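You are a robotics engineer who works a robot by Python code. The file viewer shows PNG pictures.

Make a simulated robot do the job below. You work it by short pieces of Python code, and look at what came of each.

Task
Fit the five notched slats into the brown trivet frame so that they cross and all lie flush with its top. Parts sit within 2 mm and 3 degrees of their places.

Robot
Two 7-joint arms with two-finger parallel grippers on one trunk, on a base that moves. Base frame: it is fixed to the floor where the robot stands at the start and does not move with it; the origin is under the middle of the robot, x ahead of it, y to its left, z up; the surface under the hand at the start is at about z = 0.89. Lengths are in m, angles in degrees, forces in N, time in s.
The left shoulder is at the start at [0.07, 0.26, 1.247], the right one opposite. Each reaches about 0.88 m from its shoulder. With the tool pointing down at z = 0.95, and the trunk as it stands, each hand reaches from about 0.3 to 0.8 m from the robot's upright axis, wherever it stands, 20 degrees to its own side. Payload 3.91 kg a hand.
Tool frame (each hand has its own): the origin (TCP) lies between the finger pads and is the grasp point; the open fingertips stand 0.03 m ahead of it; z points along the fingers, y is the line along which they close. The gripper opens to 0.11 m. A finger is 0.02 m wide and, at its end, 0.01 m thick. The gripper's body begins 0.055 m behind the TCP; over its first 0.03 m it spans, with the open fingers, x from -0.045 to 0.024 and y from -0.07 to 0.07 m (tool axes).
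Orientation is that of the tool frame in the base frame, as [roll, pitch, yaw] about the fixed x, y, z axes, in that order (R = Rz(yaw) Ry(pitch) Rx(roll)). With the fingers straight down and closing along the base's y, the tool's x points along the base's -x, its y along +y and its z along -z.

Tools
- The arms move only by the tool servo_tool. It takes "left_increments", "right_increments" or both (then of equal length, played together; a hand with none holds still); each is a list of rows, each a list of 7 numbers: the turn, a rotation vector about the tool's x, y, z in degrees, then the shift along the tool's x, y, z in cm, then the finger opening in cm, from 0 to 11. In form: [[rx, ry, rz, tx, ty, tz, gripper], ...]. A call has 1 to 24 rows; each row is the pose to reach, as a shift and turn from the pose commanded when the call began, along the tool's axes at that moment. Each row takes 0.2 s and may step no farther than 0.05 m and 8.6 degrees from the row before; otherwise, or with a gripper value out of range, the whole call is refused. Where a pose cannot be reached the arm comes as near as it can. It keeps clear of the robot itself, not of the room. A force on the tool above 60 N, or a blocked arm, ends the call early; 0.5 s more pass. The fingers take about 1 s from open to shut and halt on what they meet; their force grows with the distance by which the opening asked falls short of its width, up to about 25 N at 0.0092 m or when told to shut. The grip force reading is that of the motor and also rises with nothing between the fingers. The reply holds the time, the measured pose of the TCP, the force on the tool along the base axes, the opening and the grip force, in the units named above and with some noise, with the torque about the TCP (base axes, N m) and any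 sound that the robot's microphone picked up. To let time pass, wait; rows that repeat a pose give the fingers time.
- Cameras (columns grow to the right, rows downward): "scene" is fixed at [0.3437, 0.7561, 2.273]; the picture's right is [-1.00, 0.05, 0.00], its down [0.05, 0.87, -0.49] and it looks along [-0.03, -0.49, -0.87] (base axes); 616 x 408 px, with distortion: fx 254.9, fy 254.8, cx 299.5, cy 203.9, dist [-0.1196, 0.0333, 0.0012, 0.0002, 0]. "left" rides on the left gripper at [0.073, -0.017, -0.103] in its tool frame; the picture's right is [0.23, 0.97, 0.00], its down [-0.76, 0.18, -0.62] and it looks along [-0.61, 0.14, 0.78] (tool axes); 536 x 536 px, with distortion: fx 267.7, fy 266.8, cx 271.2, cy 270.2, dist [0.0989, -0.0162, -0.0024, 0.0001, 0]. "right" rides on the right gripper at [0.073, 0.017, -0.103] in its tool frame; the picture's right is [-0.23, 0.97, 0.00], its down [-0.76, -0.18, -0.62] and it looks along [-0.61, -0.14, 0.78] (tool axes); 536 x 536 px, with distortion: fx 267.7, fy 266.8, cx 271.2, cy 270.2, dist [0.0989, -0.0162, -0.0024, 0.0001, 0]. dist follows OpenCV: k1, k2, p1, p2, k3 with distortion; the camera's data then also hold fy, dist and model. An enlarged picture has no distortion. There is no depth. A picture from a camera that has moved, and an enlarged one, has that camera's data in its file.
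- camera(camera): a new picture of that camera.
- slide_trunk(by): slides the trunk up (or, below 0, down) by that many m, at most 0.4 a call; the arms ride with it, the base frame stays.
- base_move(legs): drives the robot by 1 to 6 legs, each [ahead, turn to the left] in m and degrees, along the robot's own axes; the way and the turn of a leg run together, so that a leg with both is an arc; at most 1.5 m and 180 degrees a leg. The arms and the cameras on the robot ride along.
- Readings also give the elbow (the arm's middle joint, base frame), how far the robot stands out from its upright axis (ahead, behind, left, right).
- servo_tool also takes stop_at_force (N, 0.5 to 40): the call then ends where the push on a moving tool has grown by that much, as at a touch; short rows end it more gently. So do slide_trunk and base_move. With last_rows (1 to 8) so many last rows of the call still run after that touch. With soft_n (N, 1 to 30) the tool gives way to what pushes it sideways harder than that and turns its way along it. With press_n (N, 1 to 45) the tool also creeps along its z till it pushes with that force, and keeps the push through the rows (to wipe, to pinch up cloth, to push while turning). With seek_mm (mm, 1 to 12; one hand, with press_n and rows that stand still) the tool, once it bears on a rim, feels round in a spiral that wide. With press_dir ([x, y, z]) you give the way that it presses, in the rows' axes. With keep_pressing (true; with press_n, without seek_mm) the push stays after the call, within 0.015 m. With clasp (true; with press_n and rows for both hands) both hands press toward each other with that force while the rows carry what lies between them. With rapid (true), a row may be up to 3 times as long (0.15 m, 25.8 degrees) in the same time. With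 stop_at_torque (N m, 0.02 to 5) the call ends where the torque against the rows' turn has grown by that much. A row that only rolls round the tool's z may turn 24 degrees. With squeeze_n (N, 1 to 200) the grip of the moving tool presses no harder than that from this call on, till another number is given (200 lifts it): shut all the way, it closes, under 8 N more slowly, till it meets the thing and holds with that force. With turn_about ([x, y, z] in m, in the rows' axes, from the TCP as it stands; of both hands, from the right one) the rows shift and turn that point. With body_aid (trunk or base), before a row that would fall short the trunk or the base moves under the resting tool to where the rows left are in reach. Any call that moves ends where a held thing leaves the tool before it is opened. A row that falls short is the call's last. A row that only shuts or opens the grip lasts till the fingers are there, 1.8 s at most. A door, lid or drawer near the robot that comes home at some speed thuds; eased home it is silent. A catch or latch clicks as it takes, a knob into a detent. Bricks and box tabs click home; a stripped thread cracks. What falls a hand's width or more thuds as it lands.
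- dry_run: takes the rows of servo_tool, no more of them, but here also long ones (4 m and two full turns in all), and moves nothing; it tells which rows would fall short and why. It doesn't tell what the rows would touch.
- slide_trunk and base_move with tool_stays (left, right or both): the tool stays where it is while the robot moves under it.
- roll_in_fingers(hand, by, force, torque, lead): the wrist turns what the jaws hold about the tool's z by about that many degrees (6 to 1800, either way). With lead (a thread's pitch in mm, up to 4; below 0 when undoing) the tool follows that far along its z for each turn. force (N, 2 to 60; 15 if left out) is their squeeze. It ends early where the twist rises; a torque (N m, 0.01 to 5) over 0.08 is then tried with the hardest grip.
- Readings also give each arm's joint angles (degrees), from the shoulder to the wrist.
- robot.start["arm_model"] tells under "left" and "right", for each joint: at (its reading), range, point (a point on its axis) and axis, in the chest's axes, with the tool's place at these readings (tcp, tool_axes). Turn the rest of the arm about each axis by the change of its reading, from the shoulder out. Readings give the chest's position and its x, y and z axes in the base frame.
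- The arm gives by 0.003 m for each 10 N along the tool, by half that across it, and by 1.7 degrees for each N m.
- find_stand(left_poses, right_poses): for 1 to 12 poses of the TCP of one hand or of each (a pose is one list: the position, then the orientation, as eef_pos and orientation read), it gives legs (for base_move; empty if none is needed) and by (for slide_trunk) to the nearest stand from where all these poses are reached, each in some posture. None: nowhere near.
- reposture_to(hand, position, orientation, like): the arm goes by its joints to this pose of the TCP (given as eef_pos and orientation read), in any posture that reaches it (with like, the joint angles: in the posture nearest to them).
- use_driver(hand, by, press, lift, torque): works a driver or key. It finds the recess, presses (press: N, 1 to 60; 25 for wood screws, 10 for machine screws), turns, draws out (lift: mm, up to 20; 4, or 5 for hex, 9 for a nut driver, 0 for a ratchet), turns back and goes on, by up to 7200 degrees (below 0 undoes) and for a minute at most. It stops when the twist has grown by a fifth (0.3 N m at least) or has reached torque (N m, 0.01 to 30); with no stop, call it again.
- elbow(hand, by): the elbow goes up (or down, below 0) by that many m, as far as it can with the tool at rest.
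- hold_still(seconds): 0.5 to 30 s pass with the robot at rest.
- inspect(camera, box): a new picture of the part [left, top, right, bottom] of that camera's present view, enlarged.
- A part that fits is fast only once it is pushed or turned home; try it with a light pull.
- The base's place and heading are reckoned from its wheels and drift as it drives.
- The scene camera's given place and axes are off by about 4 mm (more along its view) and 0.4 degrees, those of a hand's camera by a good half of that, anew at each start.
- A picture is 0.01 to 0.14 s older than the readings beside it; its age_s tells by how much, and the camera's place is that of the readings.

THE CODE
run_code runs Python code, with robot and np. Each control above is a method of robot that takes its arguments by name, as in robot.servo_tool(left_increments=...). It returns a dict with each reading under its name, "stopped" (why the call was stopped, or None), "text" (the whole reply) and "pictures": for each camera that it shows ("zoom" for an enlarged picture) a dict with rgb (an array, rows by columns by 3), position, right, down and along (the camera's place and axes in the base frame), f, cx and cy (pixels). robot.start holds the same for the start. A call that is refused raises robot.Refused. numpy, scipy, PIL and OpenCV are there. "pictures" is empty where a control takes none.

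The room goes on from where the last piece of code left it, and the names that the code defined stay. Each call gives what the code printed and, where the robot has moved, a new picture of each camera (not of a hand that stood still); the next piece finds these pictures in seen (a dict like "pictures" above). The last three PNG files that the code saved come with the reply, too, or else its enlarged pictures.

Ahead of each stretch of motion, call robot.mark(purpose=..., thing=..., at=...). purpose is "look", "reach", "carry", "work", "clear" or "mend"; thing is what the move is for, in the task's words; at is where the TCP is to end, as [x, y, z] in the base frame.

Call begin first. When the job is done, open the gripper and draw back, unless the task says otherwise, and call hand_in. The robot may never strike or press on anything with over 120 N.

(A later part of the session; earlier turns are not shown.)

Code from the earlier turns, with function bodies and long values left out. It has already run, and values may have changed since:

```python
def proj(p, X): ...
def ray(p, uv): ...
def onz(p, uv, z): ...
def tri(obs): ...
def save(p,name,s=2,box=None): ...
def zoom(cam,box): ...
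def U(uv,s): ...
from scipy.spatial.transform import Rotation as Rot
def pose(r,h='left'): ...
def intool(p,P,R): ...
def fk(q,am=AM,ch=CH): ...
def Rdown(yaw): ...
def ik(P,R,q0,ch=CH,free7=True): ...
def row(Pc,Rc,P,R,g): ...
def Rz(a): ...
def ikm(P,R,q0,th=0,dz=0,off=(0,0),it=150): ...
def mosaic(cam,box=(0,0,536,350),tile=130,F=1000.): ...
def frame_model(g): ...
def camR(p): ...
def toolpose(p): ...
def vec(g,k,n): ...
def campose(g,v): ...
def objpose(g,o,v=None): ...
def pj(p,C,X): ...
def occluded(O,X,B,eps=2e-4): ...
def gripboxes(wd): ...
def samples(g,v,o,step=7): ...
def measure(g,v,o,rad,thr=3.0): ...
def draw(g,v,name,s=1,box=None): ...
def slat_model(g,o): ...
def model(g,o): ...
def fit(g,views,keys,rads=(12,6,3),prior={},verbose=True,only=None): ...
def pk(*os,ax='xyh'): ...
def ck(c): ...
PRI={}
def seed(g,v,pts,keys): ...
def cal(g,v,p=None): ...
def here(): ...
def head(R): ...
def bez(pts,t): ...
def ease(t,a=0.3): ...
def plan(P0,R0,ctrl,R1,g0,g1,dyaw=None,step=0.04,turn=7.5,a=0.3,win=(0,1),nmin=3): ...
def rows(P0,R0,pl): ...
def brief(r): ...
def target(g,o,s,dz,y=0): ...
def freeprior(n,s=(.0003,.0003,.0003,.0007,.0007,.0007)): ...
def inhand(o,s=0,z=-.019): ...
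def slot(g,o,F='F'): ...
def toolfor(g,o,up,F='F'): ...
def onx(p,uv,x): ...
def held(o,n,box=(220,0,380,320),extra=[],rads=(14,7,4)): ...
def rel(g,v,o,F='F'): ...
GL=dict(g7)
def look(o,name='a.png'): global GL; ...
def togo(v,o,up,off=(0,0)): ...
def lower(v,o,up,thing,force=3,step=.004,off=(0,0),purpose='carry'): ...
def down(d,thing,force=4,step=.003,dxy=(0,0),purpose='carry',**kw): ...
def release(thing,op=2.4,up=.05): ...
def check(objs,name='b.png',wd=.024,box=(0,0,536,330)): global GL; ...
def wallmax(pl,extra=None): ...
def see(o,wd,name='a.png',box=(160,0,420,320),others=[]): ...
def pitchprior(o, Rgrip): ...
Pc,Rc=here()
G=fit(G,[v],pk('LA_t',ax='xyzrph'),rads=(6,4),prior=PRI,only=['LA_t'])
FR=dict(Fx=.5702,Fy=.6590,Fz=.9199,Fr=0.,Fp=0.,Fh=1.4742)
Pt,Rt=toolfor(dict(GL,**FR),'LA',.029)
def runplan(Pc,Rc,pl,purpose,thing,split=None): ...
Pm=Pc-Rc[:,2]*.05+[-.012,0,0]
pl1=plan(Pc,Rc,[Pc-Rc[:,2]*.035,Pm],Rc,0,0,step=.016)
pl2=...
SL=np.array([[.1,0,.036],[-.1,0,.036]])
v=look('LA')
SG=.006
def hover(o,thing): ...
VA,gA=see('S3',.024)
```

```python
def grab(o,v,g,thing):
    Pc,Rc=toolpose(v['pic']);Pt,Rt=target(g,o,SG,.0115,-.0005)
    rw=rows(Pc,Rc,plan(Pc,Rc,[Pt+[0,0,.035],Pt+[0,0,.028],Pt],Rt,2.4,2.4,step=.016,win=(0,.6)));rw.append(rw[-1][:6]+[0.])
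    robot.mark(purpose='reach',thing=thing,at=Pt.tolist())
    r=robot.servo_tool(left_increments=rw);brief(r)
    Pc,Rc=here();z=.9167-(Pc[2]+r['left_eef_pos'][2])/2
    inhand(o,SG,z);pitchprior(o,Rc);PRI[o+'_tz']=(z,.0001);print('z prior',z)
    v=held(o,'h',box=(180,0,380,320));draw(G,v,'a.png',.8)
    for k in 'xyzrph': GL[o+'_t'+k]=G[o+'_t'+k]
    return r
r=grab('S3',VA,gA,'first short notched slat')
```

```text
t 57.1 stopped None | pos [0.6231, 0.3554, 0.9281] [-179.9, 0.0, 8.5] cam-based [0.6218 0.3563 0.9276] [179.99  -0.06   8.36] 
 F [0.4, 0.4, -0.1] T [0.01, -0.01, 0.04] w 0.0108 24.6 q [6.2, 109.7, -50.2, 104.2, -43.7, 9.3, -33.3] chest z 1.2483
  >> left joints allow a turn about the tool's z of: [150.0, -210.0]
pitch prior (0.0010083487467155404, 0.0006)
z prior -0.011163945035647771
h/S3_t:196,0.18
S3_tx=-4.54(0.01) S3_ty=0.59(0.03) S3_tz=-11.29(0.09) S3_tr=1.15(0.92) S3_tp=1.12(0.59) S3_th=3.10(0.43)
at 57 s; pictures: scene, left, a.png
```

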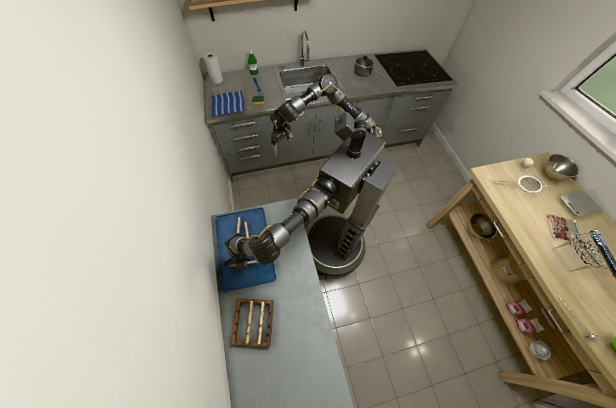

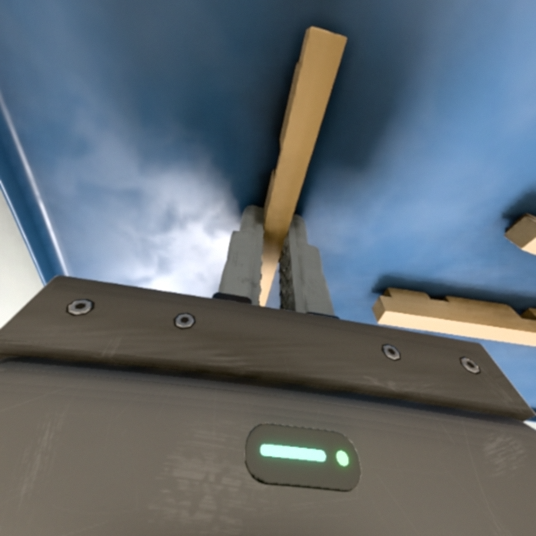

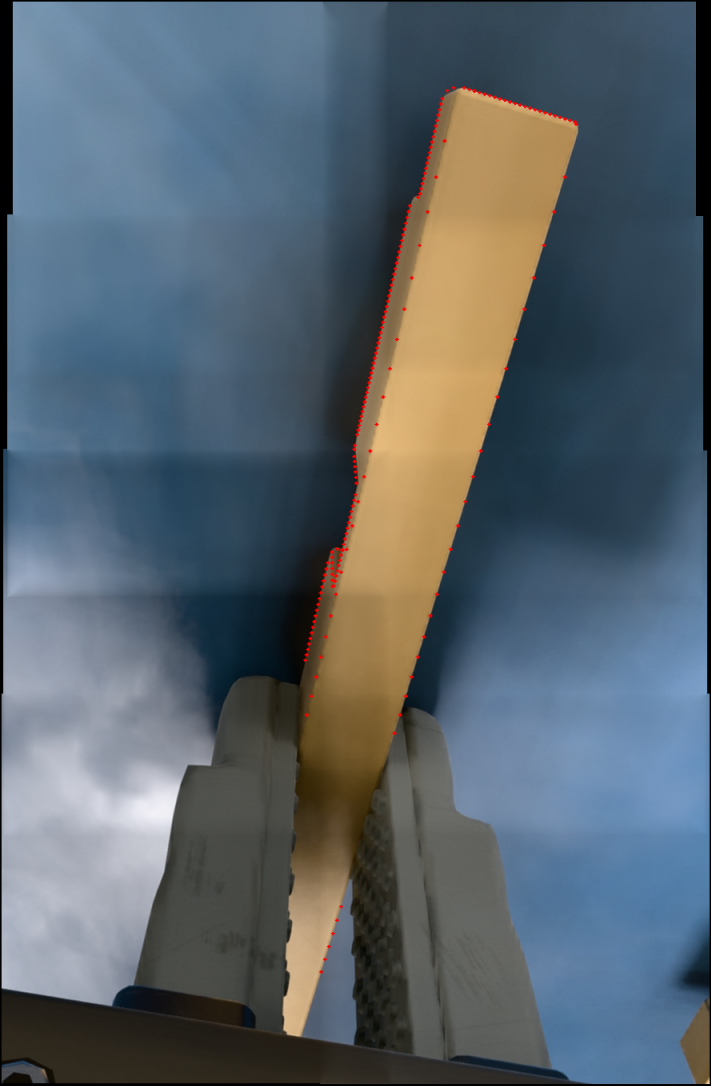

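```python
_objpose0=objpose
def objpose(g,o,v=None):
    if o.endswith('q'):
        P,R=slot(g,o[:2]);return P+R@[g.get(o+a,0.) for a in 'xyz'],R@Rot.from_euler('xyz',[g.get(o+a,0.) for a in 'rph']).as_matrix()
    return _objpose0(g,o,v)
PLACED=['LBq','LAq'];GL.update(LBqy=-.0005,LAqy=-.00025,LBqz=.0004,LAqz=.0004,LAqx=.0001)
def look(o,name='a.png'):
    global GL
    m=mosaic('left',(0,0,536,330),120,1200.)
    v=dict(name='v',pic=m,cam='L',objs=[o+'_t','F']+PLACED,wd=.012)
    GL=fit(GL,[v],pk('F',o+'_t',ax='xyz'),rads=(22,12),prior=PRI,verbose=False)
    GL=fit(GL,[v],pk('F',o+'_t',ax='xyzrph'),rads=(10,6,4),prior=PRI)
    draw(GL,v,name,.6);v['e']=rel(GL,v,o);return v
def carry(o,thing):
    Pc,Rc=here();Pt,Rt=toolfor(dict(GL,**FR),o,.030)
    dy=(head(Rt)-head(Rc))%360;d=Pt-Pc
    if dy>120:
        Pm=Pc+[0,0,.045]
        pl1=plan(Pc,Rc,[Pm],Rc,0,0,step=.016)
        pl=pl1+plan(Pm,Rc,[Pm+d*.2+[0,0,.03],Pt-d*.1+[0,0,.06],Pt+[0,0,.03],Pt],Rt,0,0,dyaw=dy,step=.045,turn=8.45,a=.15);sp=len(pl1)
    else:
        pl=plan(Pc,Rc,[Pc+[0,0,.09],Pc+[0,0,.10],Pt-d*.15+[0,0,.06],Pt+[0,0,.05],Pt],Rt,0,0,dyaw=dy,step=.049,turn=8,a=.2,win=(.2,.9));sp=None
    SL=np.array([[.085,0,.036],[-.09,0,.036]])
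    print(len(pl),max(wallmax(pl,SL)),[round(float((SL@R.T+P)[:,2].min()),3) for P,R,g in pl])
    return runplan(Pc,Rc,pl,'carry',thing,split=sp)
r=carry('S3','first short notched slat')
if r and not r['stopped']:
    GL.update(FR);v=look('S3')
```

```text
28 0.78 [0.898, 0.914, 0.93, 0.937, 0.938, 0.94, 0.945, 0.95, 0.955, 0.959, 0.963, 0.965, 0.967, 0.967, 0.967, 0.967, 0.965, 0.963, 0.96, 0.956, 0.952, 0.948, 0.943, 0.938, 0.932, 0.928, 0.926, 0.925]
every row is in reach
t 63.7 stopped None | pos [0.57, 0.7171, 0.9594] [-180.0, 0.2, 174.2] cam-based [0.5715 0.7175 0.9589] [-179.97    0.24  174.06] 
 F [0.3, -0.5, 0.4] T [0.01, -0.02, -0.02] w 0.0107 25.0 q [57.8, 99.6, -131.7, 29.6, -35.1, 60.9, 85.9] chest z 1.2489
  >> left joints allow a turn about the tool's z of: [300.0, -90.0]
v/S3_t:196,0.17 v/F:469,0.54 v/LBq:433,0.46 v/LAq:668,0.41
Fx=570.41(0.01) Fy=658.73(0.01) Fz=919.35(0.01) Fr=-0.18(0.28) Fp=0.09(0.26) Fh=1473.51(0.10) S3_tx=-4.52(0.01) S3_ty=0.57(0.03) S3_tz=-11.32(0.09) S3_tr=0.45(0.88) S3_tp=1.19(0.59) S3_th=3.49(0.40)
offset from seat mm [ 0.05 -0.27 28.26] deg [ 0.05  0.3  -0.16] tab ends [[-0.02, -0.01, 28.7], [-0.03, -0.5, 27.82]]
at 64 s; pictures: scene, left, a.png
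```

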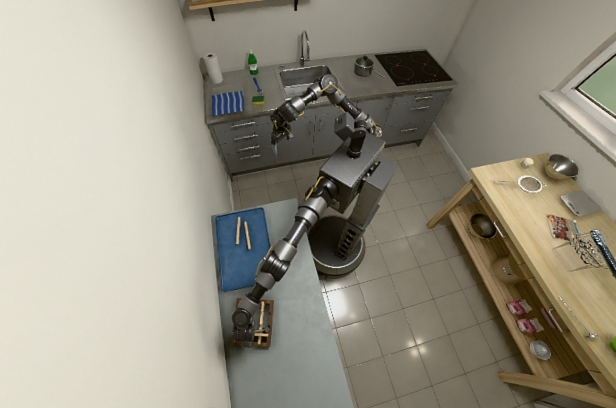

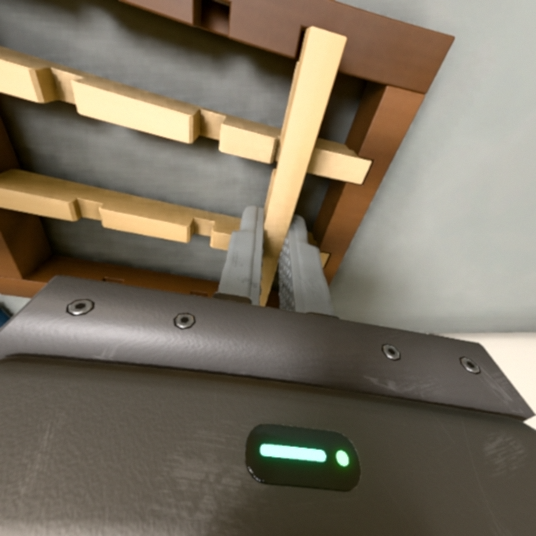

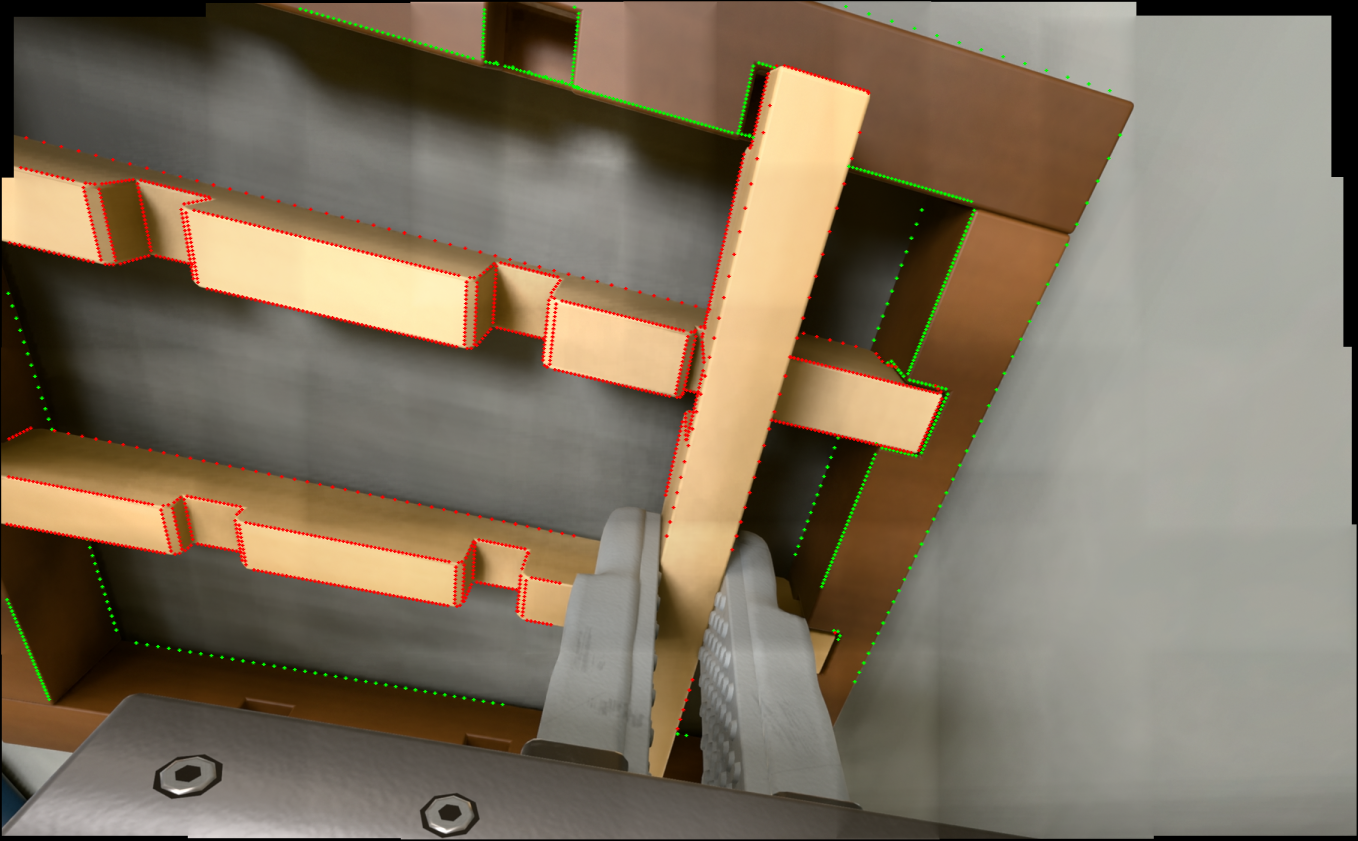

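```python
def seat(v,o,thing,up=-.002,gain=1.,force=5):
    Pc,Rc,Pt,Rt=togo(v,o,up,(-.0001,0))
    Pt[:2]=Pc[:2]-gain*(slot(GL,o)[1]@(v['e'][0]*[1e-3,1e-3,0]+[.0001,0,0]))[:2]
    Rt=Rz(-v['e'][1][2]-.04)@Rc
    mid=np.array([Pt[0],Pt[1],Pc[2]-0.001])
    rw=rows(Pc,Rc,plan(Pc,Rc,[mid,mid,(mid+Pt)/2,Pt],Rt,0,0,step=.005,win=(0,.4)))
    d=robot.dry_run(left_increments=rw)['text'];print(len(rw),d)
    if not d.startswith('every'): return None
    robot.mark(purpose='carry',thing=thing,at=Pt.tolist())
    r=robot.servo_tool(left_increments=rw,stop_at_force=force);brief(r);return r
r=seat(v,'S3','first short notched slat')
v=look('S3')
```

```text
15 every row is in reach
t 67.0 stopped None | pos [0.5723, 0.7163, 0.9324] [179.8, -0.1, 174.5] cam-based [0.5715 0.7166 0.9317] [179.94  -0.04 174.48] 
 F [-0.5, 1.0, 3.4] T [0.03, 0.2, -0.08] w 0.0107 24.3 q [63.7, 99.2, -145.6, 33.1, -17.1, 59.9, 101.9] chest z 1.249
  >> left joints allow a turn about the tool's z of: [290.0, -70.0]
v/S3_t:163,0.28 v/F:445,0.63 v/LBq:418,0.86 v/LAq:657,0.70
Fx=570.33(0.01) Fy=658.15(0.01) Fz=919.45(0.01) Fr=-0.23(0.32) Fp=-2.82(0.28) Fh=1475.69(0.10) S3_tx=-4.53(0.01) S3_ty=0.62(0.03) S3_tz=-11.29(0.09) S3_tr=0.05(0.95) S3_tp=1.18(0.59) S3_th=1.12(0.50)
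offset from seat mm [-0.11  0.1   0.77] deg [ 0.1   0.02 -0.01] tab ends [[-0.11, 0.14, 0.8], [-0.11, 0.11, 0.74]]
at 67 s; pictures: scene, left, a.png
```

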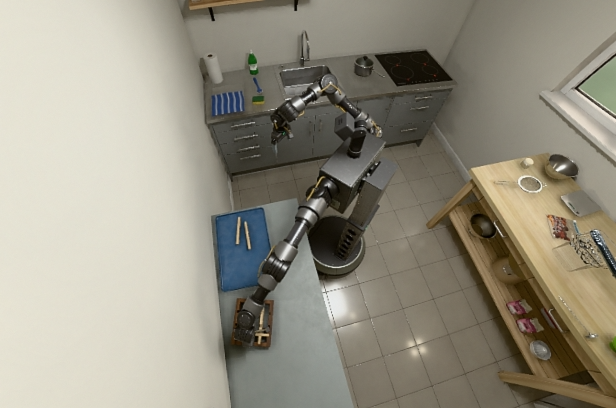

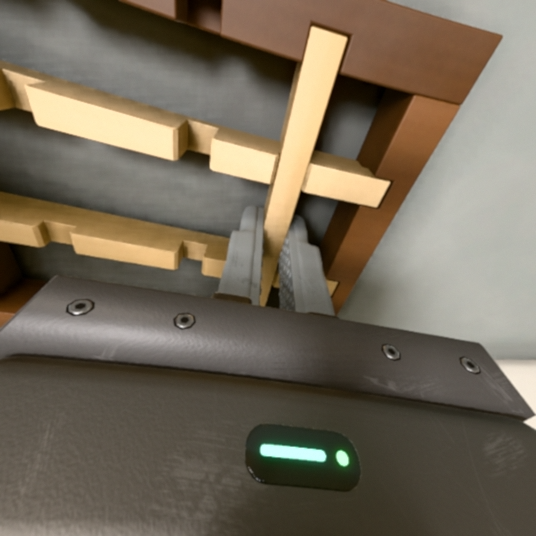

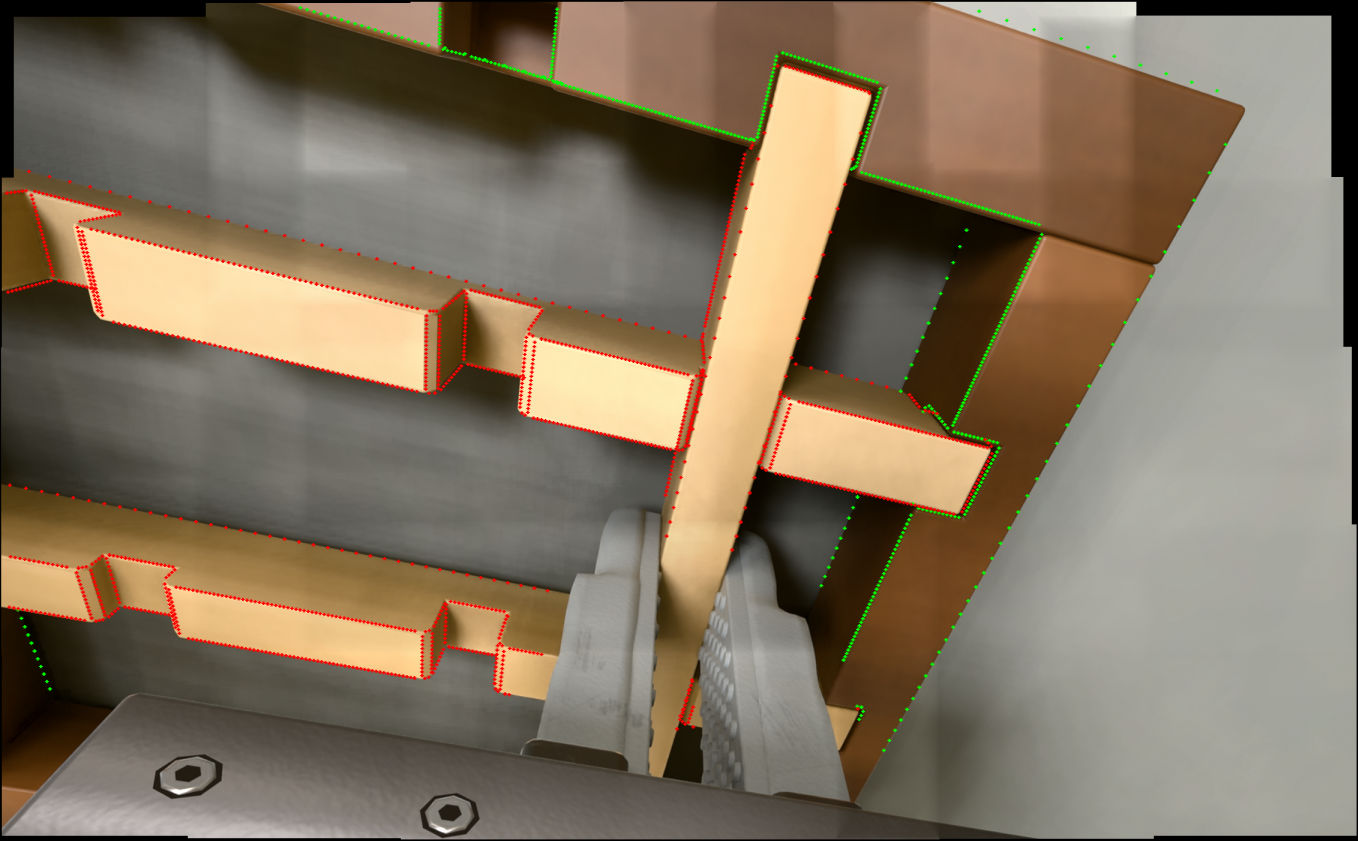

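```python
def check(name='b.png',wd=.024,box=(0,0,536,330)):
    global GL
    m=mosaic('left',box,120,1200.)
    v=dict(name='c',pic=m,cam='L',objs=['F']+PLACED,wd=wd)
    GL=fit(GL,[v],pk('F',ax='xyz'),rads=(18,10),verbose=False)
    GL=fit(GL,[v],pk('F',ax='xyzrph'),rads=(8,5,4))
    for o in PLACED:
        g=fit(GL,[v],pk(o,ax='xyzph'),rads=(8,5,4),only=[o],verbose=False)
        print(o,'offset mm',[round(float(g[o+a]*1000),2) for a in 'xyz'],'deg',[round(float(np.degrees(g[o+a])),2) for a in 'ph'])
    draw(GL,v,name,.6);return v
r=release('first short notched slat')
PLACED.append('S3q');GL['S3qz']=.0004
C3=check()
r=hover('S2','second short notched slat')
VA,gA=see('S2',.024)
```

```text
t 68.8 stopped None | pos [0.5719, 0.7172, 0.9787] [179.8, -0.1, 174.5] cam-based [0.5711 0.7175 0.9789] [179.81  -0.13 174.46] 
 F [-0.1, 0.8, -0.1] T [0.0, -0.03, -0.01] w 0.024 0.1 q [42.8, 102.5, -120.1, 35.4, -28.3, 61.0, 92.9] chest z 1.2489
  >> left joints allow a turn about the tool's z of: [310.0, -100.0]
c/F:580,0.73 c/LBq:445,0.81 c/LAq:634,0.20 c/S3q:222,0.75
Fx=569.94(0.01) Fy=659.10(0.01) Fz=919.33(0.02) Fr=-0.71(0.34) Fp=-5.80(0.30) Fh=1475.20(0.08)
LBq offset mm [0.01, -0.12, 0.83] deg [0.11, 0.12]
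LAq offset mm [-0.17, -0.17, 0.73] deg [0.31, -0.07]
S3q offset mm [-0.08, 0.14, 1.3] deg [0.47, -0.05]
20 0.733
every row is in reach
t 73.2 stopped None | pos [0.6114, 0.1942, 0.9767] [-180.0, 0.2, 100.6] cam-based [0.6124 0.1934 0.9761] [179.92   0.32 100.65] 
 F [-0.3, -0.4, 0.4] T [-0.01, 0.0, 0.01] w 0.024 0.0 q [-23.3, 114.1, -4.8, 119.2, -53.6, 5.8, 85.7] chest z 1.2488
  >> left joints allow a turn about the tool's z of: [260.0, -80.0]
s/S2:243,0.09
S2x=614.06(0.02) S2y=188.00(0.02) S2z=917.04(0.25) S2h=1761.41(0.26)
at 73 s; pictures: scene, left, b.png, a.png
```

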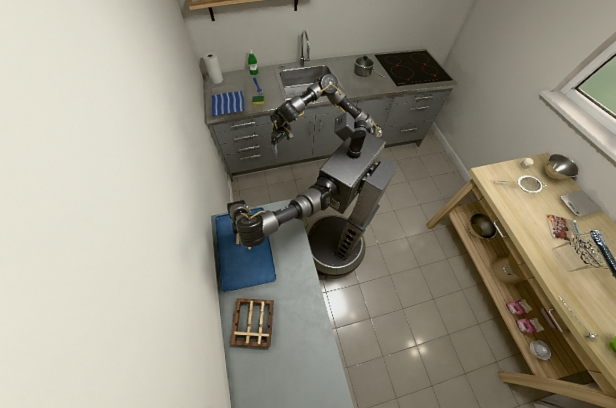

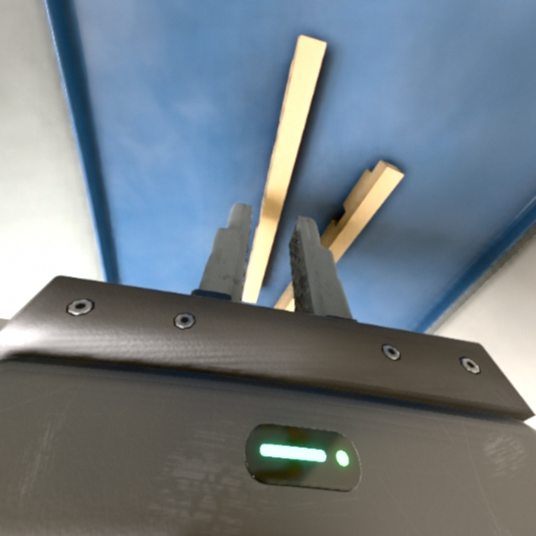

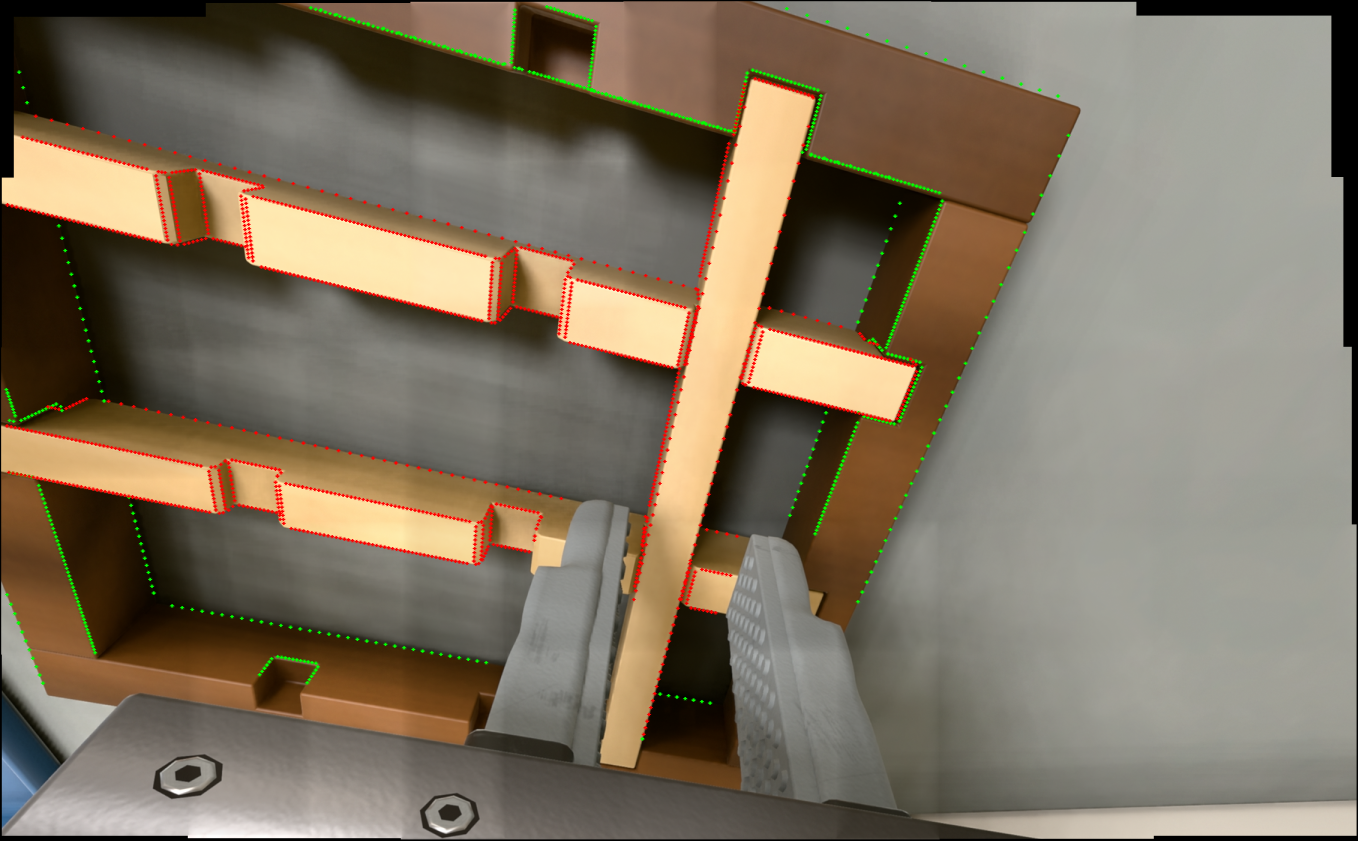

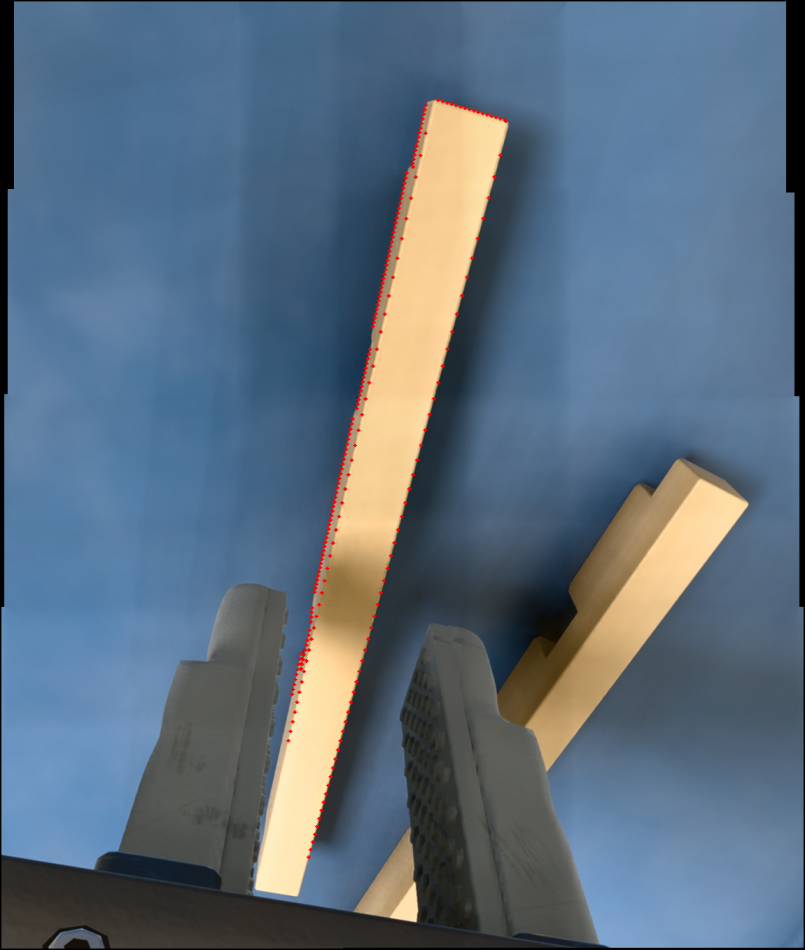

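```python
r=grab('S2',VA,gA,'second short notched slat')
if r['stopped'] is None and .009<r['left_width']<.013:
    r=carry('S2','second short notched slat')
    if r and not r['stopped']:
        GL.update(FR);GL.update(LBqy=-.0002,LAqy=-.0002,LAqx=0);v=look('S2')
        for o in PLACED:
            g=fit(GL,[v],pk(o,ax='xyzph'),rads=(8,5,4),only=[o],verbose=False)
            print(o,'offset mm',[round(float(g[o+a]*1000),2) for a in 'xyz'],'deg',[round(float(np.degrees(g[o+a])),2) for a in 'ph'])
```

```text
t 75.3 stopped None | pos [0.6128, 0.1959, 0.9305] [-180.0, 0.2, 101.0] cam-based [0.6133 0.1948 0.9285] [-179.98    0.31  101.11] 
 F [-0.6, 0.3, -0.4] T [0.0, 0.02, 0.02] w 0.0111 24.9 q [-34.7, 111.8, -0.4, 116.1, -49.2, 1.3, 84.5] chest z 1.2488
  >> left joints allow a turn about the tool's z of: [260.0, -90.0]
pitch prior (-0.005443171930414098, 0.0006)
z prior -0.012797232731687869
h/S2_t:178,0.10
S2_tx=-6.76(0.01) S2_ty=0.40(0.03) S2_tz=-12.78(0.09) S2_tr=5.99(0.87) S2_tp=-5.48(0.59) S2_th=4.06(0.40)
23 0.767 [0.895, 0.902, 0.914, 0.928, 0.943, 0.955, 0.964, 0.971, 0.975, 0.978, 0.979, 0.979, 0.978, 0.976, 0.972, 0.968, 0.962, 0.955, 0.946, 0.938, 0.932, 0.928, 0.926]
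every row is in reach
t 80.2 stopped None | pos [0.5652, 0.6786, 0.9648] [179.4, 0.4, 174.3] cam-based [0.5648 0.6777 0.9654] [179.44   0.42 174.12] 
 F [0.0, -0.2, 0.6] T [0.01, -0.03, 0.01] w 0.011 24.4 q [41.2, 109.3, -106.9, 53.9, -36.6, 45.0, 90.0] chest z 1.2484
  >> left joints allow a turn about the tool's z of: [350.0, -130.0]
v/S2_t:179,0.13 v/F:766,0.86 v/LBq:389,0.68 v/LAq:689,0.41 v/S3q:164,0.36
Fx=569.85(0.00) Fy=657.74(0.01) Fz=920.97(0.01) Fr=-1.42(0.26) Fp=-1.81(0.21) Fh=1474.57(0.08) S2_tx=-6.69(0.01) S2_ty=0.39(0.03) S2_tz=-12.81(0.09) S2_tr=4.74(0.86) S2_tp=-5.45(0.59) S2_th=4.25(0.40)
offset from seat mm [ 0.09 -1.25 31.66] deg [-0.19  0.03 -0.11] tab ends [[0.09, -1.13, 31.7], [0.09, -1.47, 31.61]]
LBq offset mm [-0.06, -0.33, 0.21] deg [-0.06, 0.15]
LAq offset mm [-0.15, -0.17, 0.46] deg [-0.1, 0.01]
S3q offset mm [-0.06, -0.32, -0.67] deg [-0.26, 0.07]
at 80 s; pictures: scene, left, a.png
```

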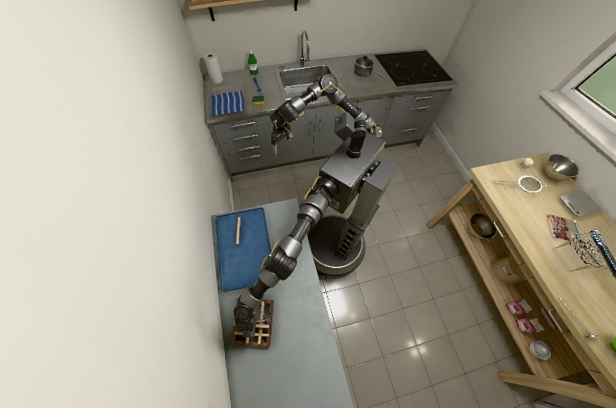

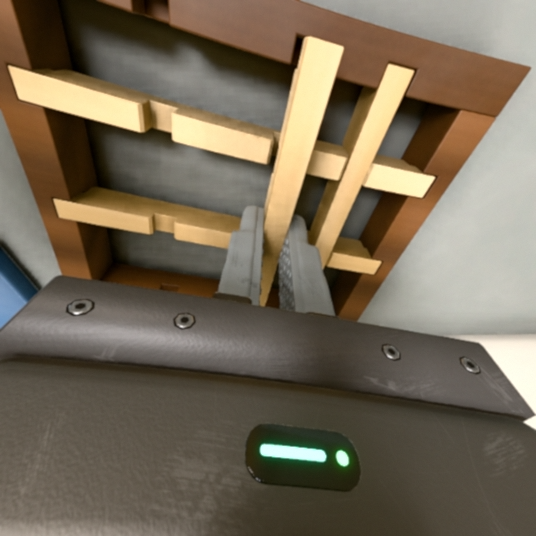

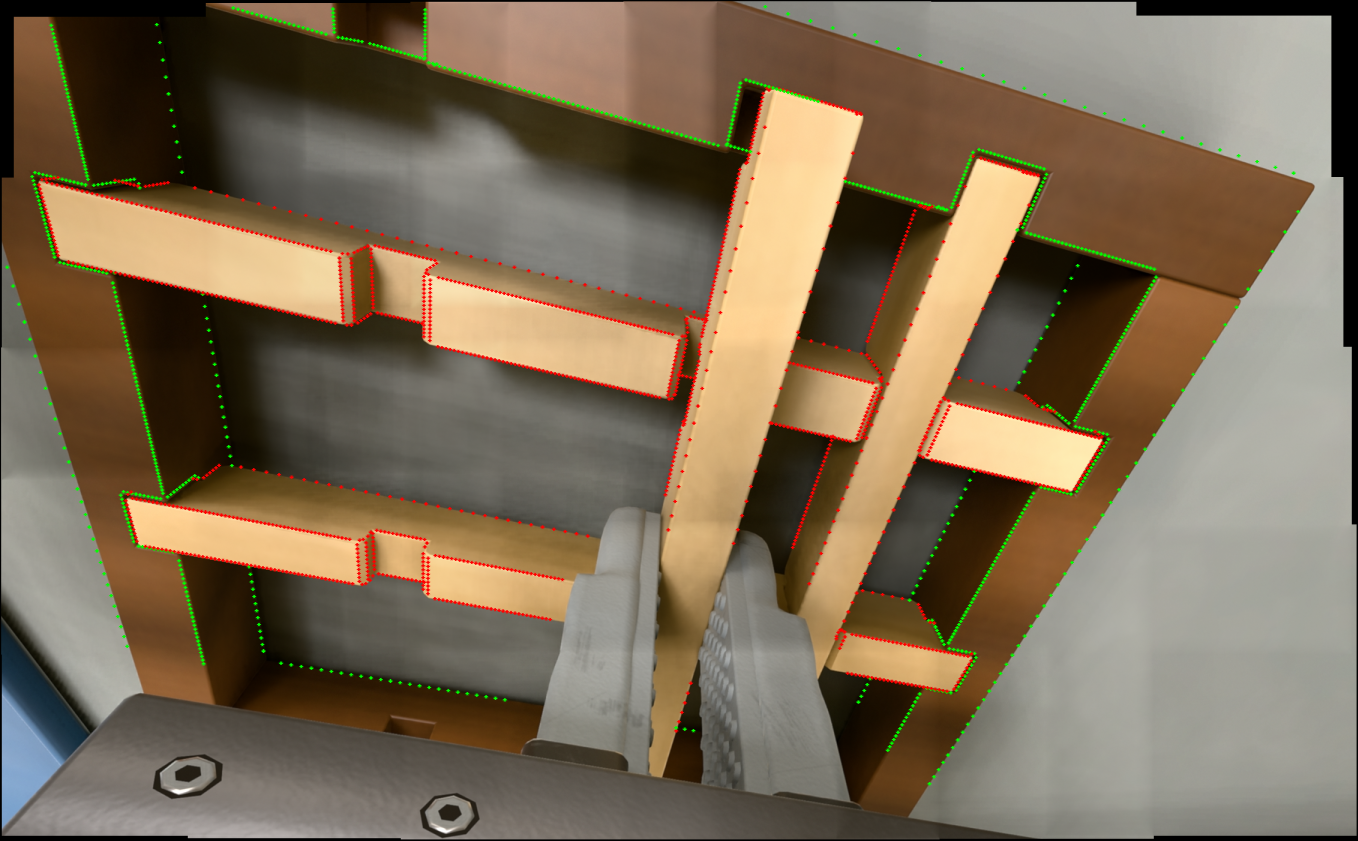

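```python
r=seat(v,'S2','second short notched slat',gain=.8)
v=look('S2')
```

```text
16 every row is in reach
t 84.2 stopped stopped in row 16 (left hand): the force on the tool changed by as much as was asked; the commanded pose now lies on the row's line, as far along as the tool got | pos [0.5644, 0.6772, 0.932] [179.4, 0.3, 174.3] cam-based [0.5668 0.6769 0.9322] [179.33   0.4  174.26] 
 F [2.1, -0.5, 1.3] T [0.0, 0.08, 0.0] w 0.011 25.2 q [47.7, 106.4, -115.1, 52.0, -33.4, 44.1, 91.9] chest z 1.2493
  >> left joints allow a turn about the tool's z of: [340.0, -120.0]
  >> stopped in row 16 (left hand): the force on the tool changed by as much as was asked; the commanded pose now lies on the row's line, as far along as the tool got
v/S2_t:157,0.17 v/F:575,1.06 v/LBq:430,0.56 v/LAq:707,0.24 v/S3q:174,0.55
Fx=572.03(0.00) Fy=657.68(0.01) Fz=919.22(0.01) Fr=-3.83(0.25) Fp=-3.03(0.17) Fh=1476.25(0.08) S2_tx=-6.78(0.01) S2_ty=0.43(0.03) S2_tz=-12.83(0.09) S2_tr=3.50(0.90) S2_tp=-5.39(0.59) S2_th=3.29(0.47)
offset from seat mm [ 0.18 -0.41  0.16] deg [-0.3  -0.13 -0.13] tab ends [[0.21, -0.3, -0.03], [0.21, -0.67, 0.35]]
at 84 s; pictures: scene, left, a.png
```

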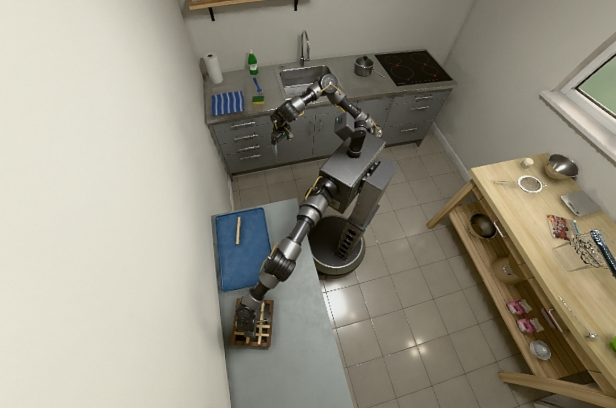

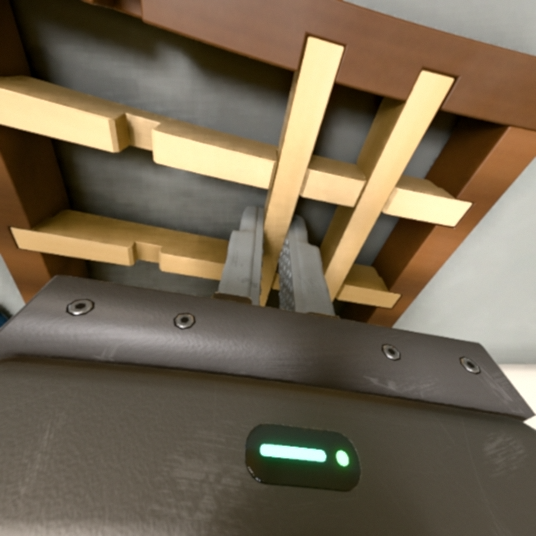

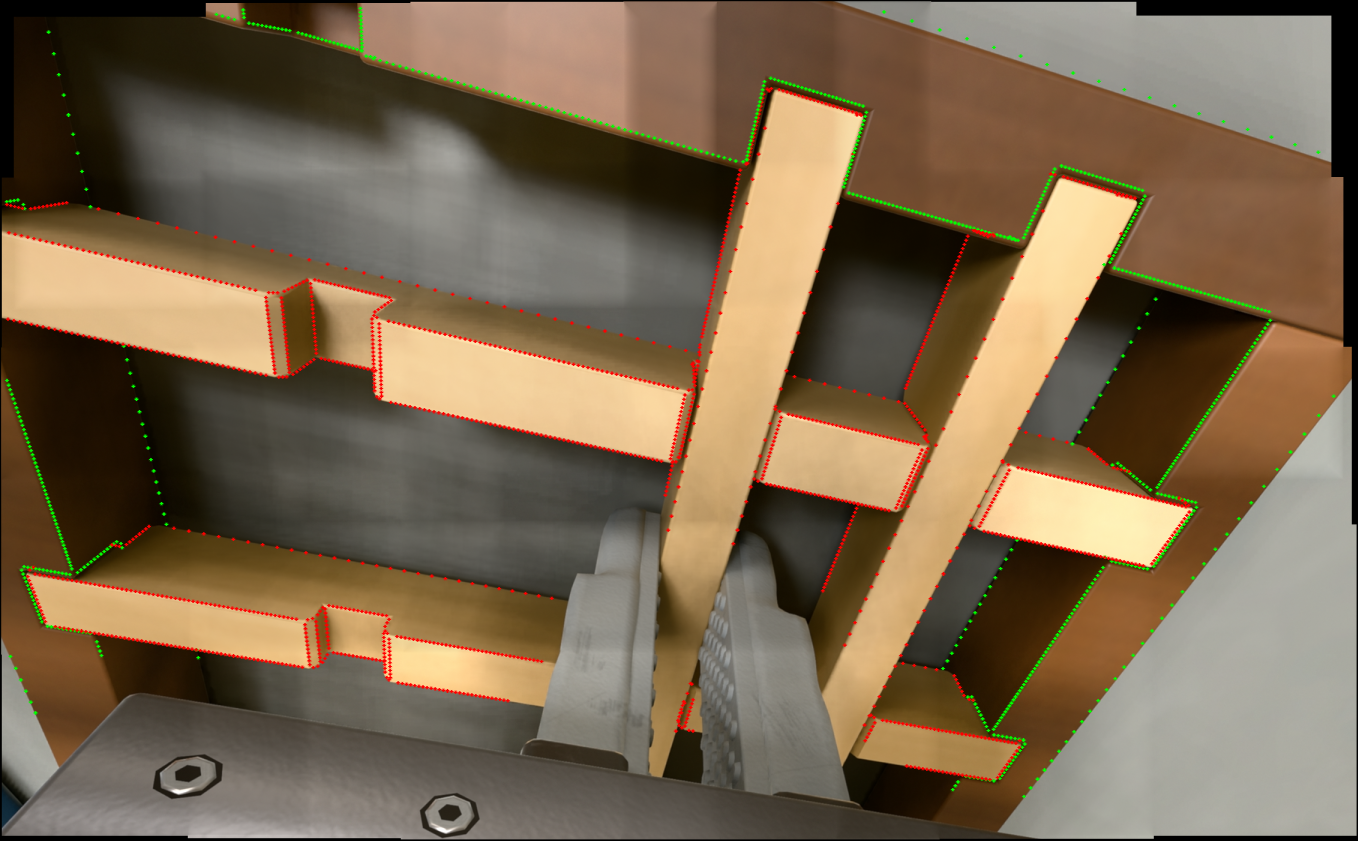

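```python
r=release('second short notched slat')
PLACED.append('S2q');GL['S2qz']=.0003
C4=check()
r=hover('S1','third short notched slat')
VA,gA=see('S1',.024)
```

```text
t 85.9 stopped None | pos [0.5642, 0.6775, 0.9821] [179.4, 0.3, 174.2] cam-based [0.5658 0.6772 0.9834] [179.43   0.43 174.24] 
 F [0.3, 0.2, -0.2] T [0.0, -0.02, 0.01] w 0.0241 0.0 q [38.4, 110.7, -103.3, 54.3, -38.7, 45.9, 88.8] chest z 1.2493
  >> left joints allow a turn about the tool's z of: [350.0, -130.0]
c/F:817,0.71 c/LBq:359,0.27 c/LAq:682,0.21 c/S3q:161,1.75 c/S2q:203,1.66
Fx=571.27(0.01) Fy=657.79(0.01) Fz=920.50(0.01) Fr=-2.12(0.27) Fp=1.15(0.21) Fh=1476.16(0.08)
LBq offset mm [-0.24, -0.03, 0.66] deg [-0.15, 0.09]
LAq offset mm [-0.09, -0.07, 0.88] deg [-0.25, 0.07]
S3q offset mm [-0.1, 0.12, -0.22] deg [-0.04, -0.04]
S2q offset mm [0.17, -0.19, 0.43] deg [0.47, -0.18]
20 0.743
every row is in reach
t 90.2 stopped None | pos [0.6662, 0.1647, 0.9707] [-179.7, -0.2, 89.3] cam-based [0.6655 0.1628 0.9705] [-179.64   -0.19   89.34] 
 F [-0.5, -0.1, 0.3] T [0.03, 0.02, -0.02] w 0.0241 0.1 q [-40.3, 118.2, 10.0, 106.5, -52.5, 11.5, 72.3] chest z 1.2502
  >> left joints allow a turn about the tool's z of: [260.0, -100.0]
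s/S1:269,0.21
S1x=667.12(0.02) S1y=155.94(0.02) S1z=917.16(0.21) S1h=1560.03(0.24)
at 90 s; pictures: scene, left, b.png, a.png
```

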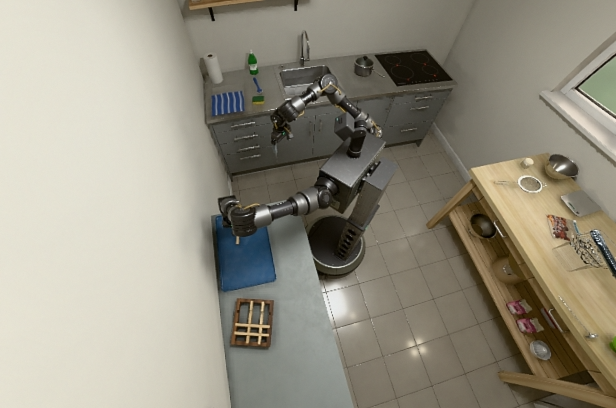

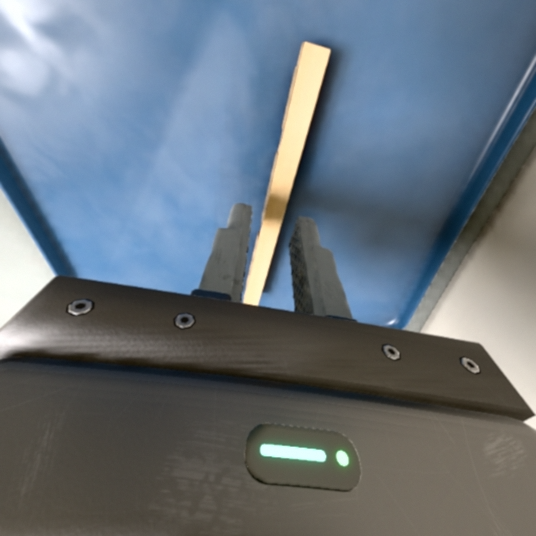

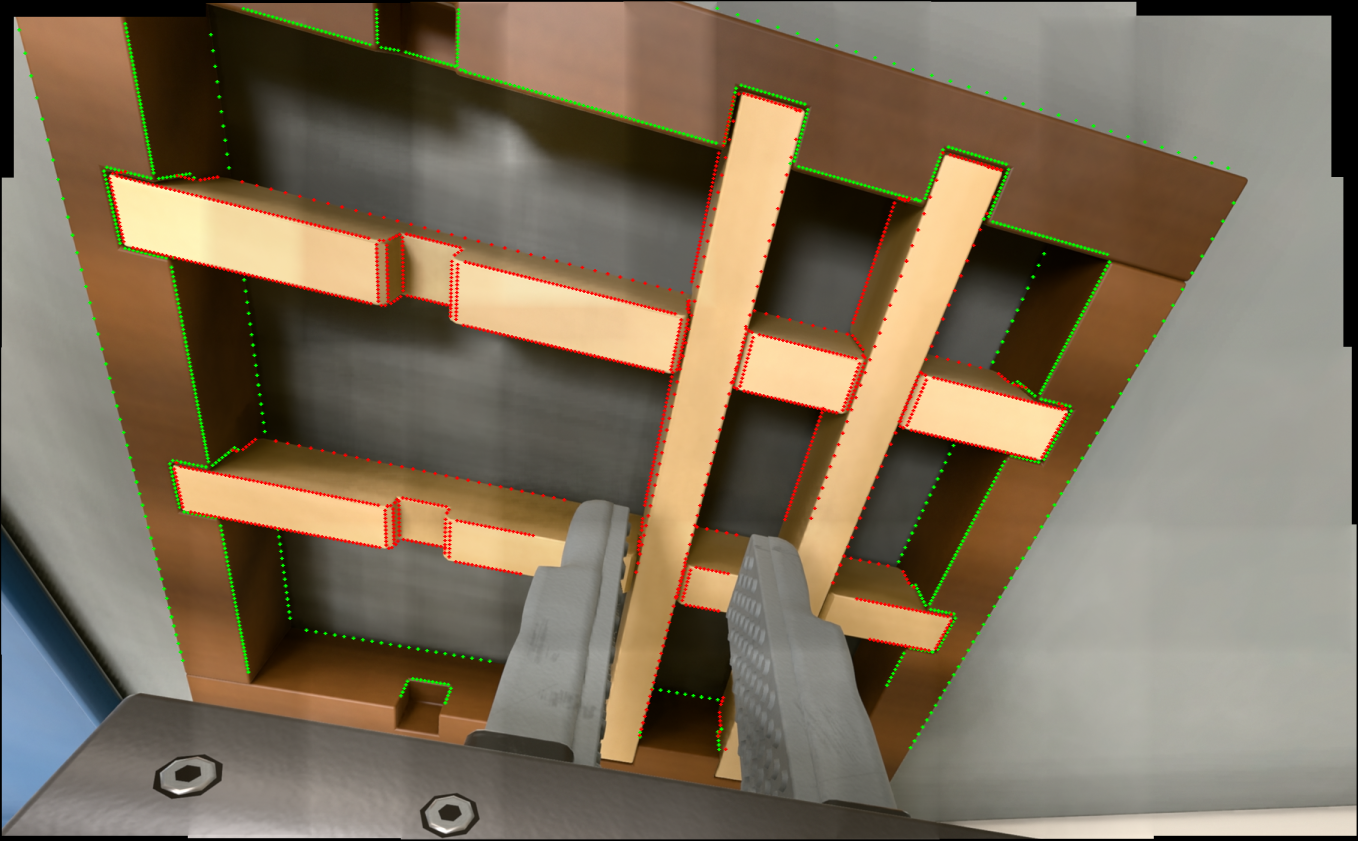

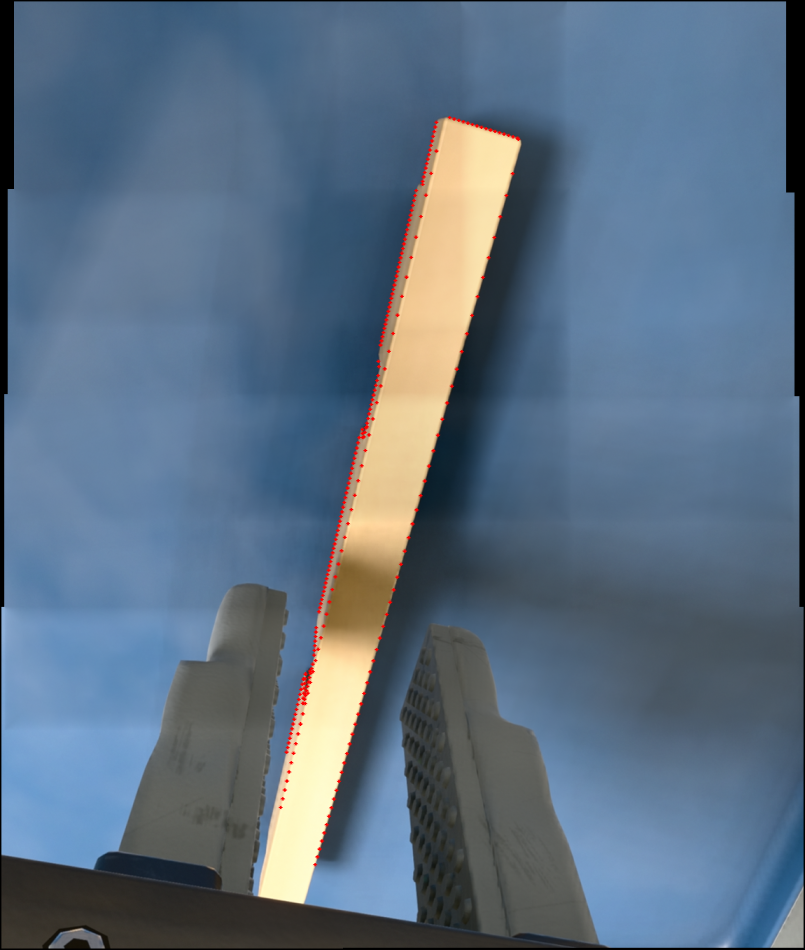

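```python
FR.update(Fx=.5706,Fy=.6581,Fh=1.4755)
r=grab('S1',VA,gA,'third short notched slat')
if r['stopped'] is None and .009<r['left_width']<.013:
    r=carry('S1','third short notched slat')
    if r and not r['stopped']:
        GL.update(FR);v=look('S1')
        for o in PLACED:
            g=fit(GL,[v],pk(o,ax='xyzph'),rads=(8,5,4),only=[o],verbose=False)
            print(o,'offset mm',[round(float(g[o+a]*1000),2) for a in 'xyz'],'deg',[round(float(np.degrees(g[o+a])),2) for a in 'ph'])
```

```text
t 92.3 stopped None | pos [0.6689, 0.162, 0.9278] [179.9, 0.3, 89.3] cam-based [0.6693 0.1621 0.9267] [179.82   0.34  89.31] 
 F [-0.8, 1.0, 0.4] T [0.02, 0.02, 0.02] w 0.0111 24.9 q [-49.2, 118.0, 12.1, 104.0, -46.7, 8.4, 72.0] chest z 1.2502
  >> left joints allow a turn about the tool's z of: [260.0, -100.0]
pitch prior (-0.005972816088536996, 0.0006)
z prior -0.010546363395820935
h/S1_t:189,0.13
S1_tx=-5.06(0.01) S1_ty=0.58(0.03) S1_tz=-10.69(0.09) S1_tr=4.00(0.92) S1_tp=-5.81(0.59) S1_th=1.26(0.40)
22 0.752 [0.893, 0.901, 0.914, 0.929, 0.944, 0.956, 0.964, 0.971, 0.975, 0.977, 0.977, 0.977, 0.975, 0.971, 0.967, 0.961, 0.954, 0.946, 0.937, 0.93, 0.926, 0.924]
every row is in reach
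t 97.2 stopped None | pos [0.5602, 0.6157, 0.9632] [179.6, 0.1, 174.3] cam-based [0.5612 0.6162 0.963 ] [179.57   0.19 174.34] 
 F [0.6, -0.1, 0.5] T [0.0, -0.02, -0.03] w 0.011 25.3 q [43.0, 115.6, -97.5, 72.4, -43.8, 31.2, 93.5] chest z 1.2499
  >> left joints allow a turn about the tool's z of: [330.0, -100.0]
v/S1_t:189,0.16 v/F:673,0.93 v/LBq:300,0.28 v/LAq:559,0.24 v/S3q:234,2.29 v/S2q:196,1.59
Fx=570.89(0.01) Fy=658.09(0.01) Fz=919.22(0.01) Fr=-0.70(0.29) Fp=0.67(0.19) Fh=1476.31(0.08) S1_tx=-4.93(0.01) S1_ty=0.58(0.03) S1_tz=-10.67(0.09) S1_tr=1.22(0.96) S1_tp=-5.80(0.59) S1_th=2.62(0.40)
offset from seat mm [ 0.75 -0.68 33.07] deg [-0.4  -0.18 -0.09] tab ends [[0.8, -0.64, 32.8], [0.8, -0.91, 33.34]]
LBq offset mm [-0.18, -0.01, 0.67] deg [0.03, -0.02]
LAq offset mm [-0.09, -0.14, 0.58] deg [-0.06, 0.02]
S3q offset mm [-0.23, 0.76, 0.9] deg [0.39, -0.29]
S2q offset mm [0.13, -0.32, 0.03] deg [0.62, -0.43]
at 97 s; pictures: scene, left, a.png
```

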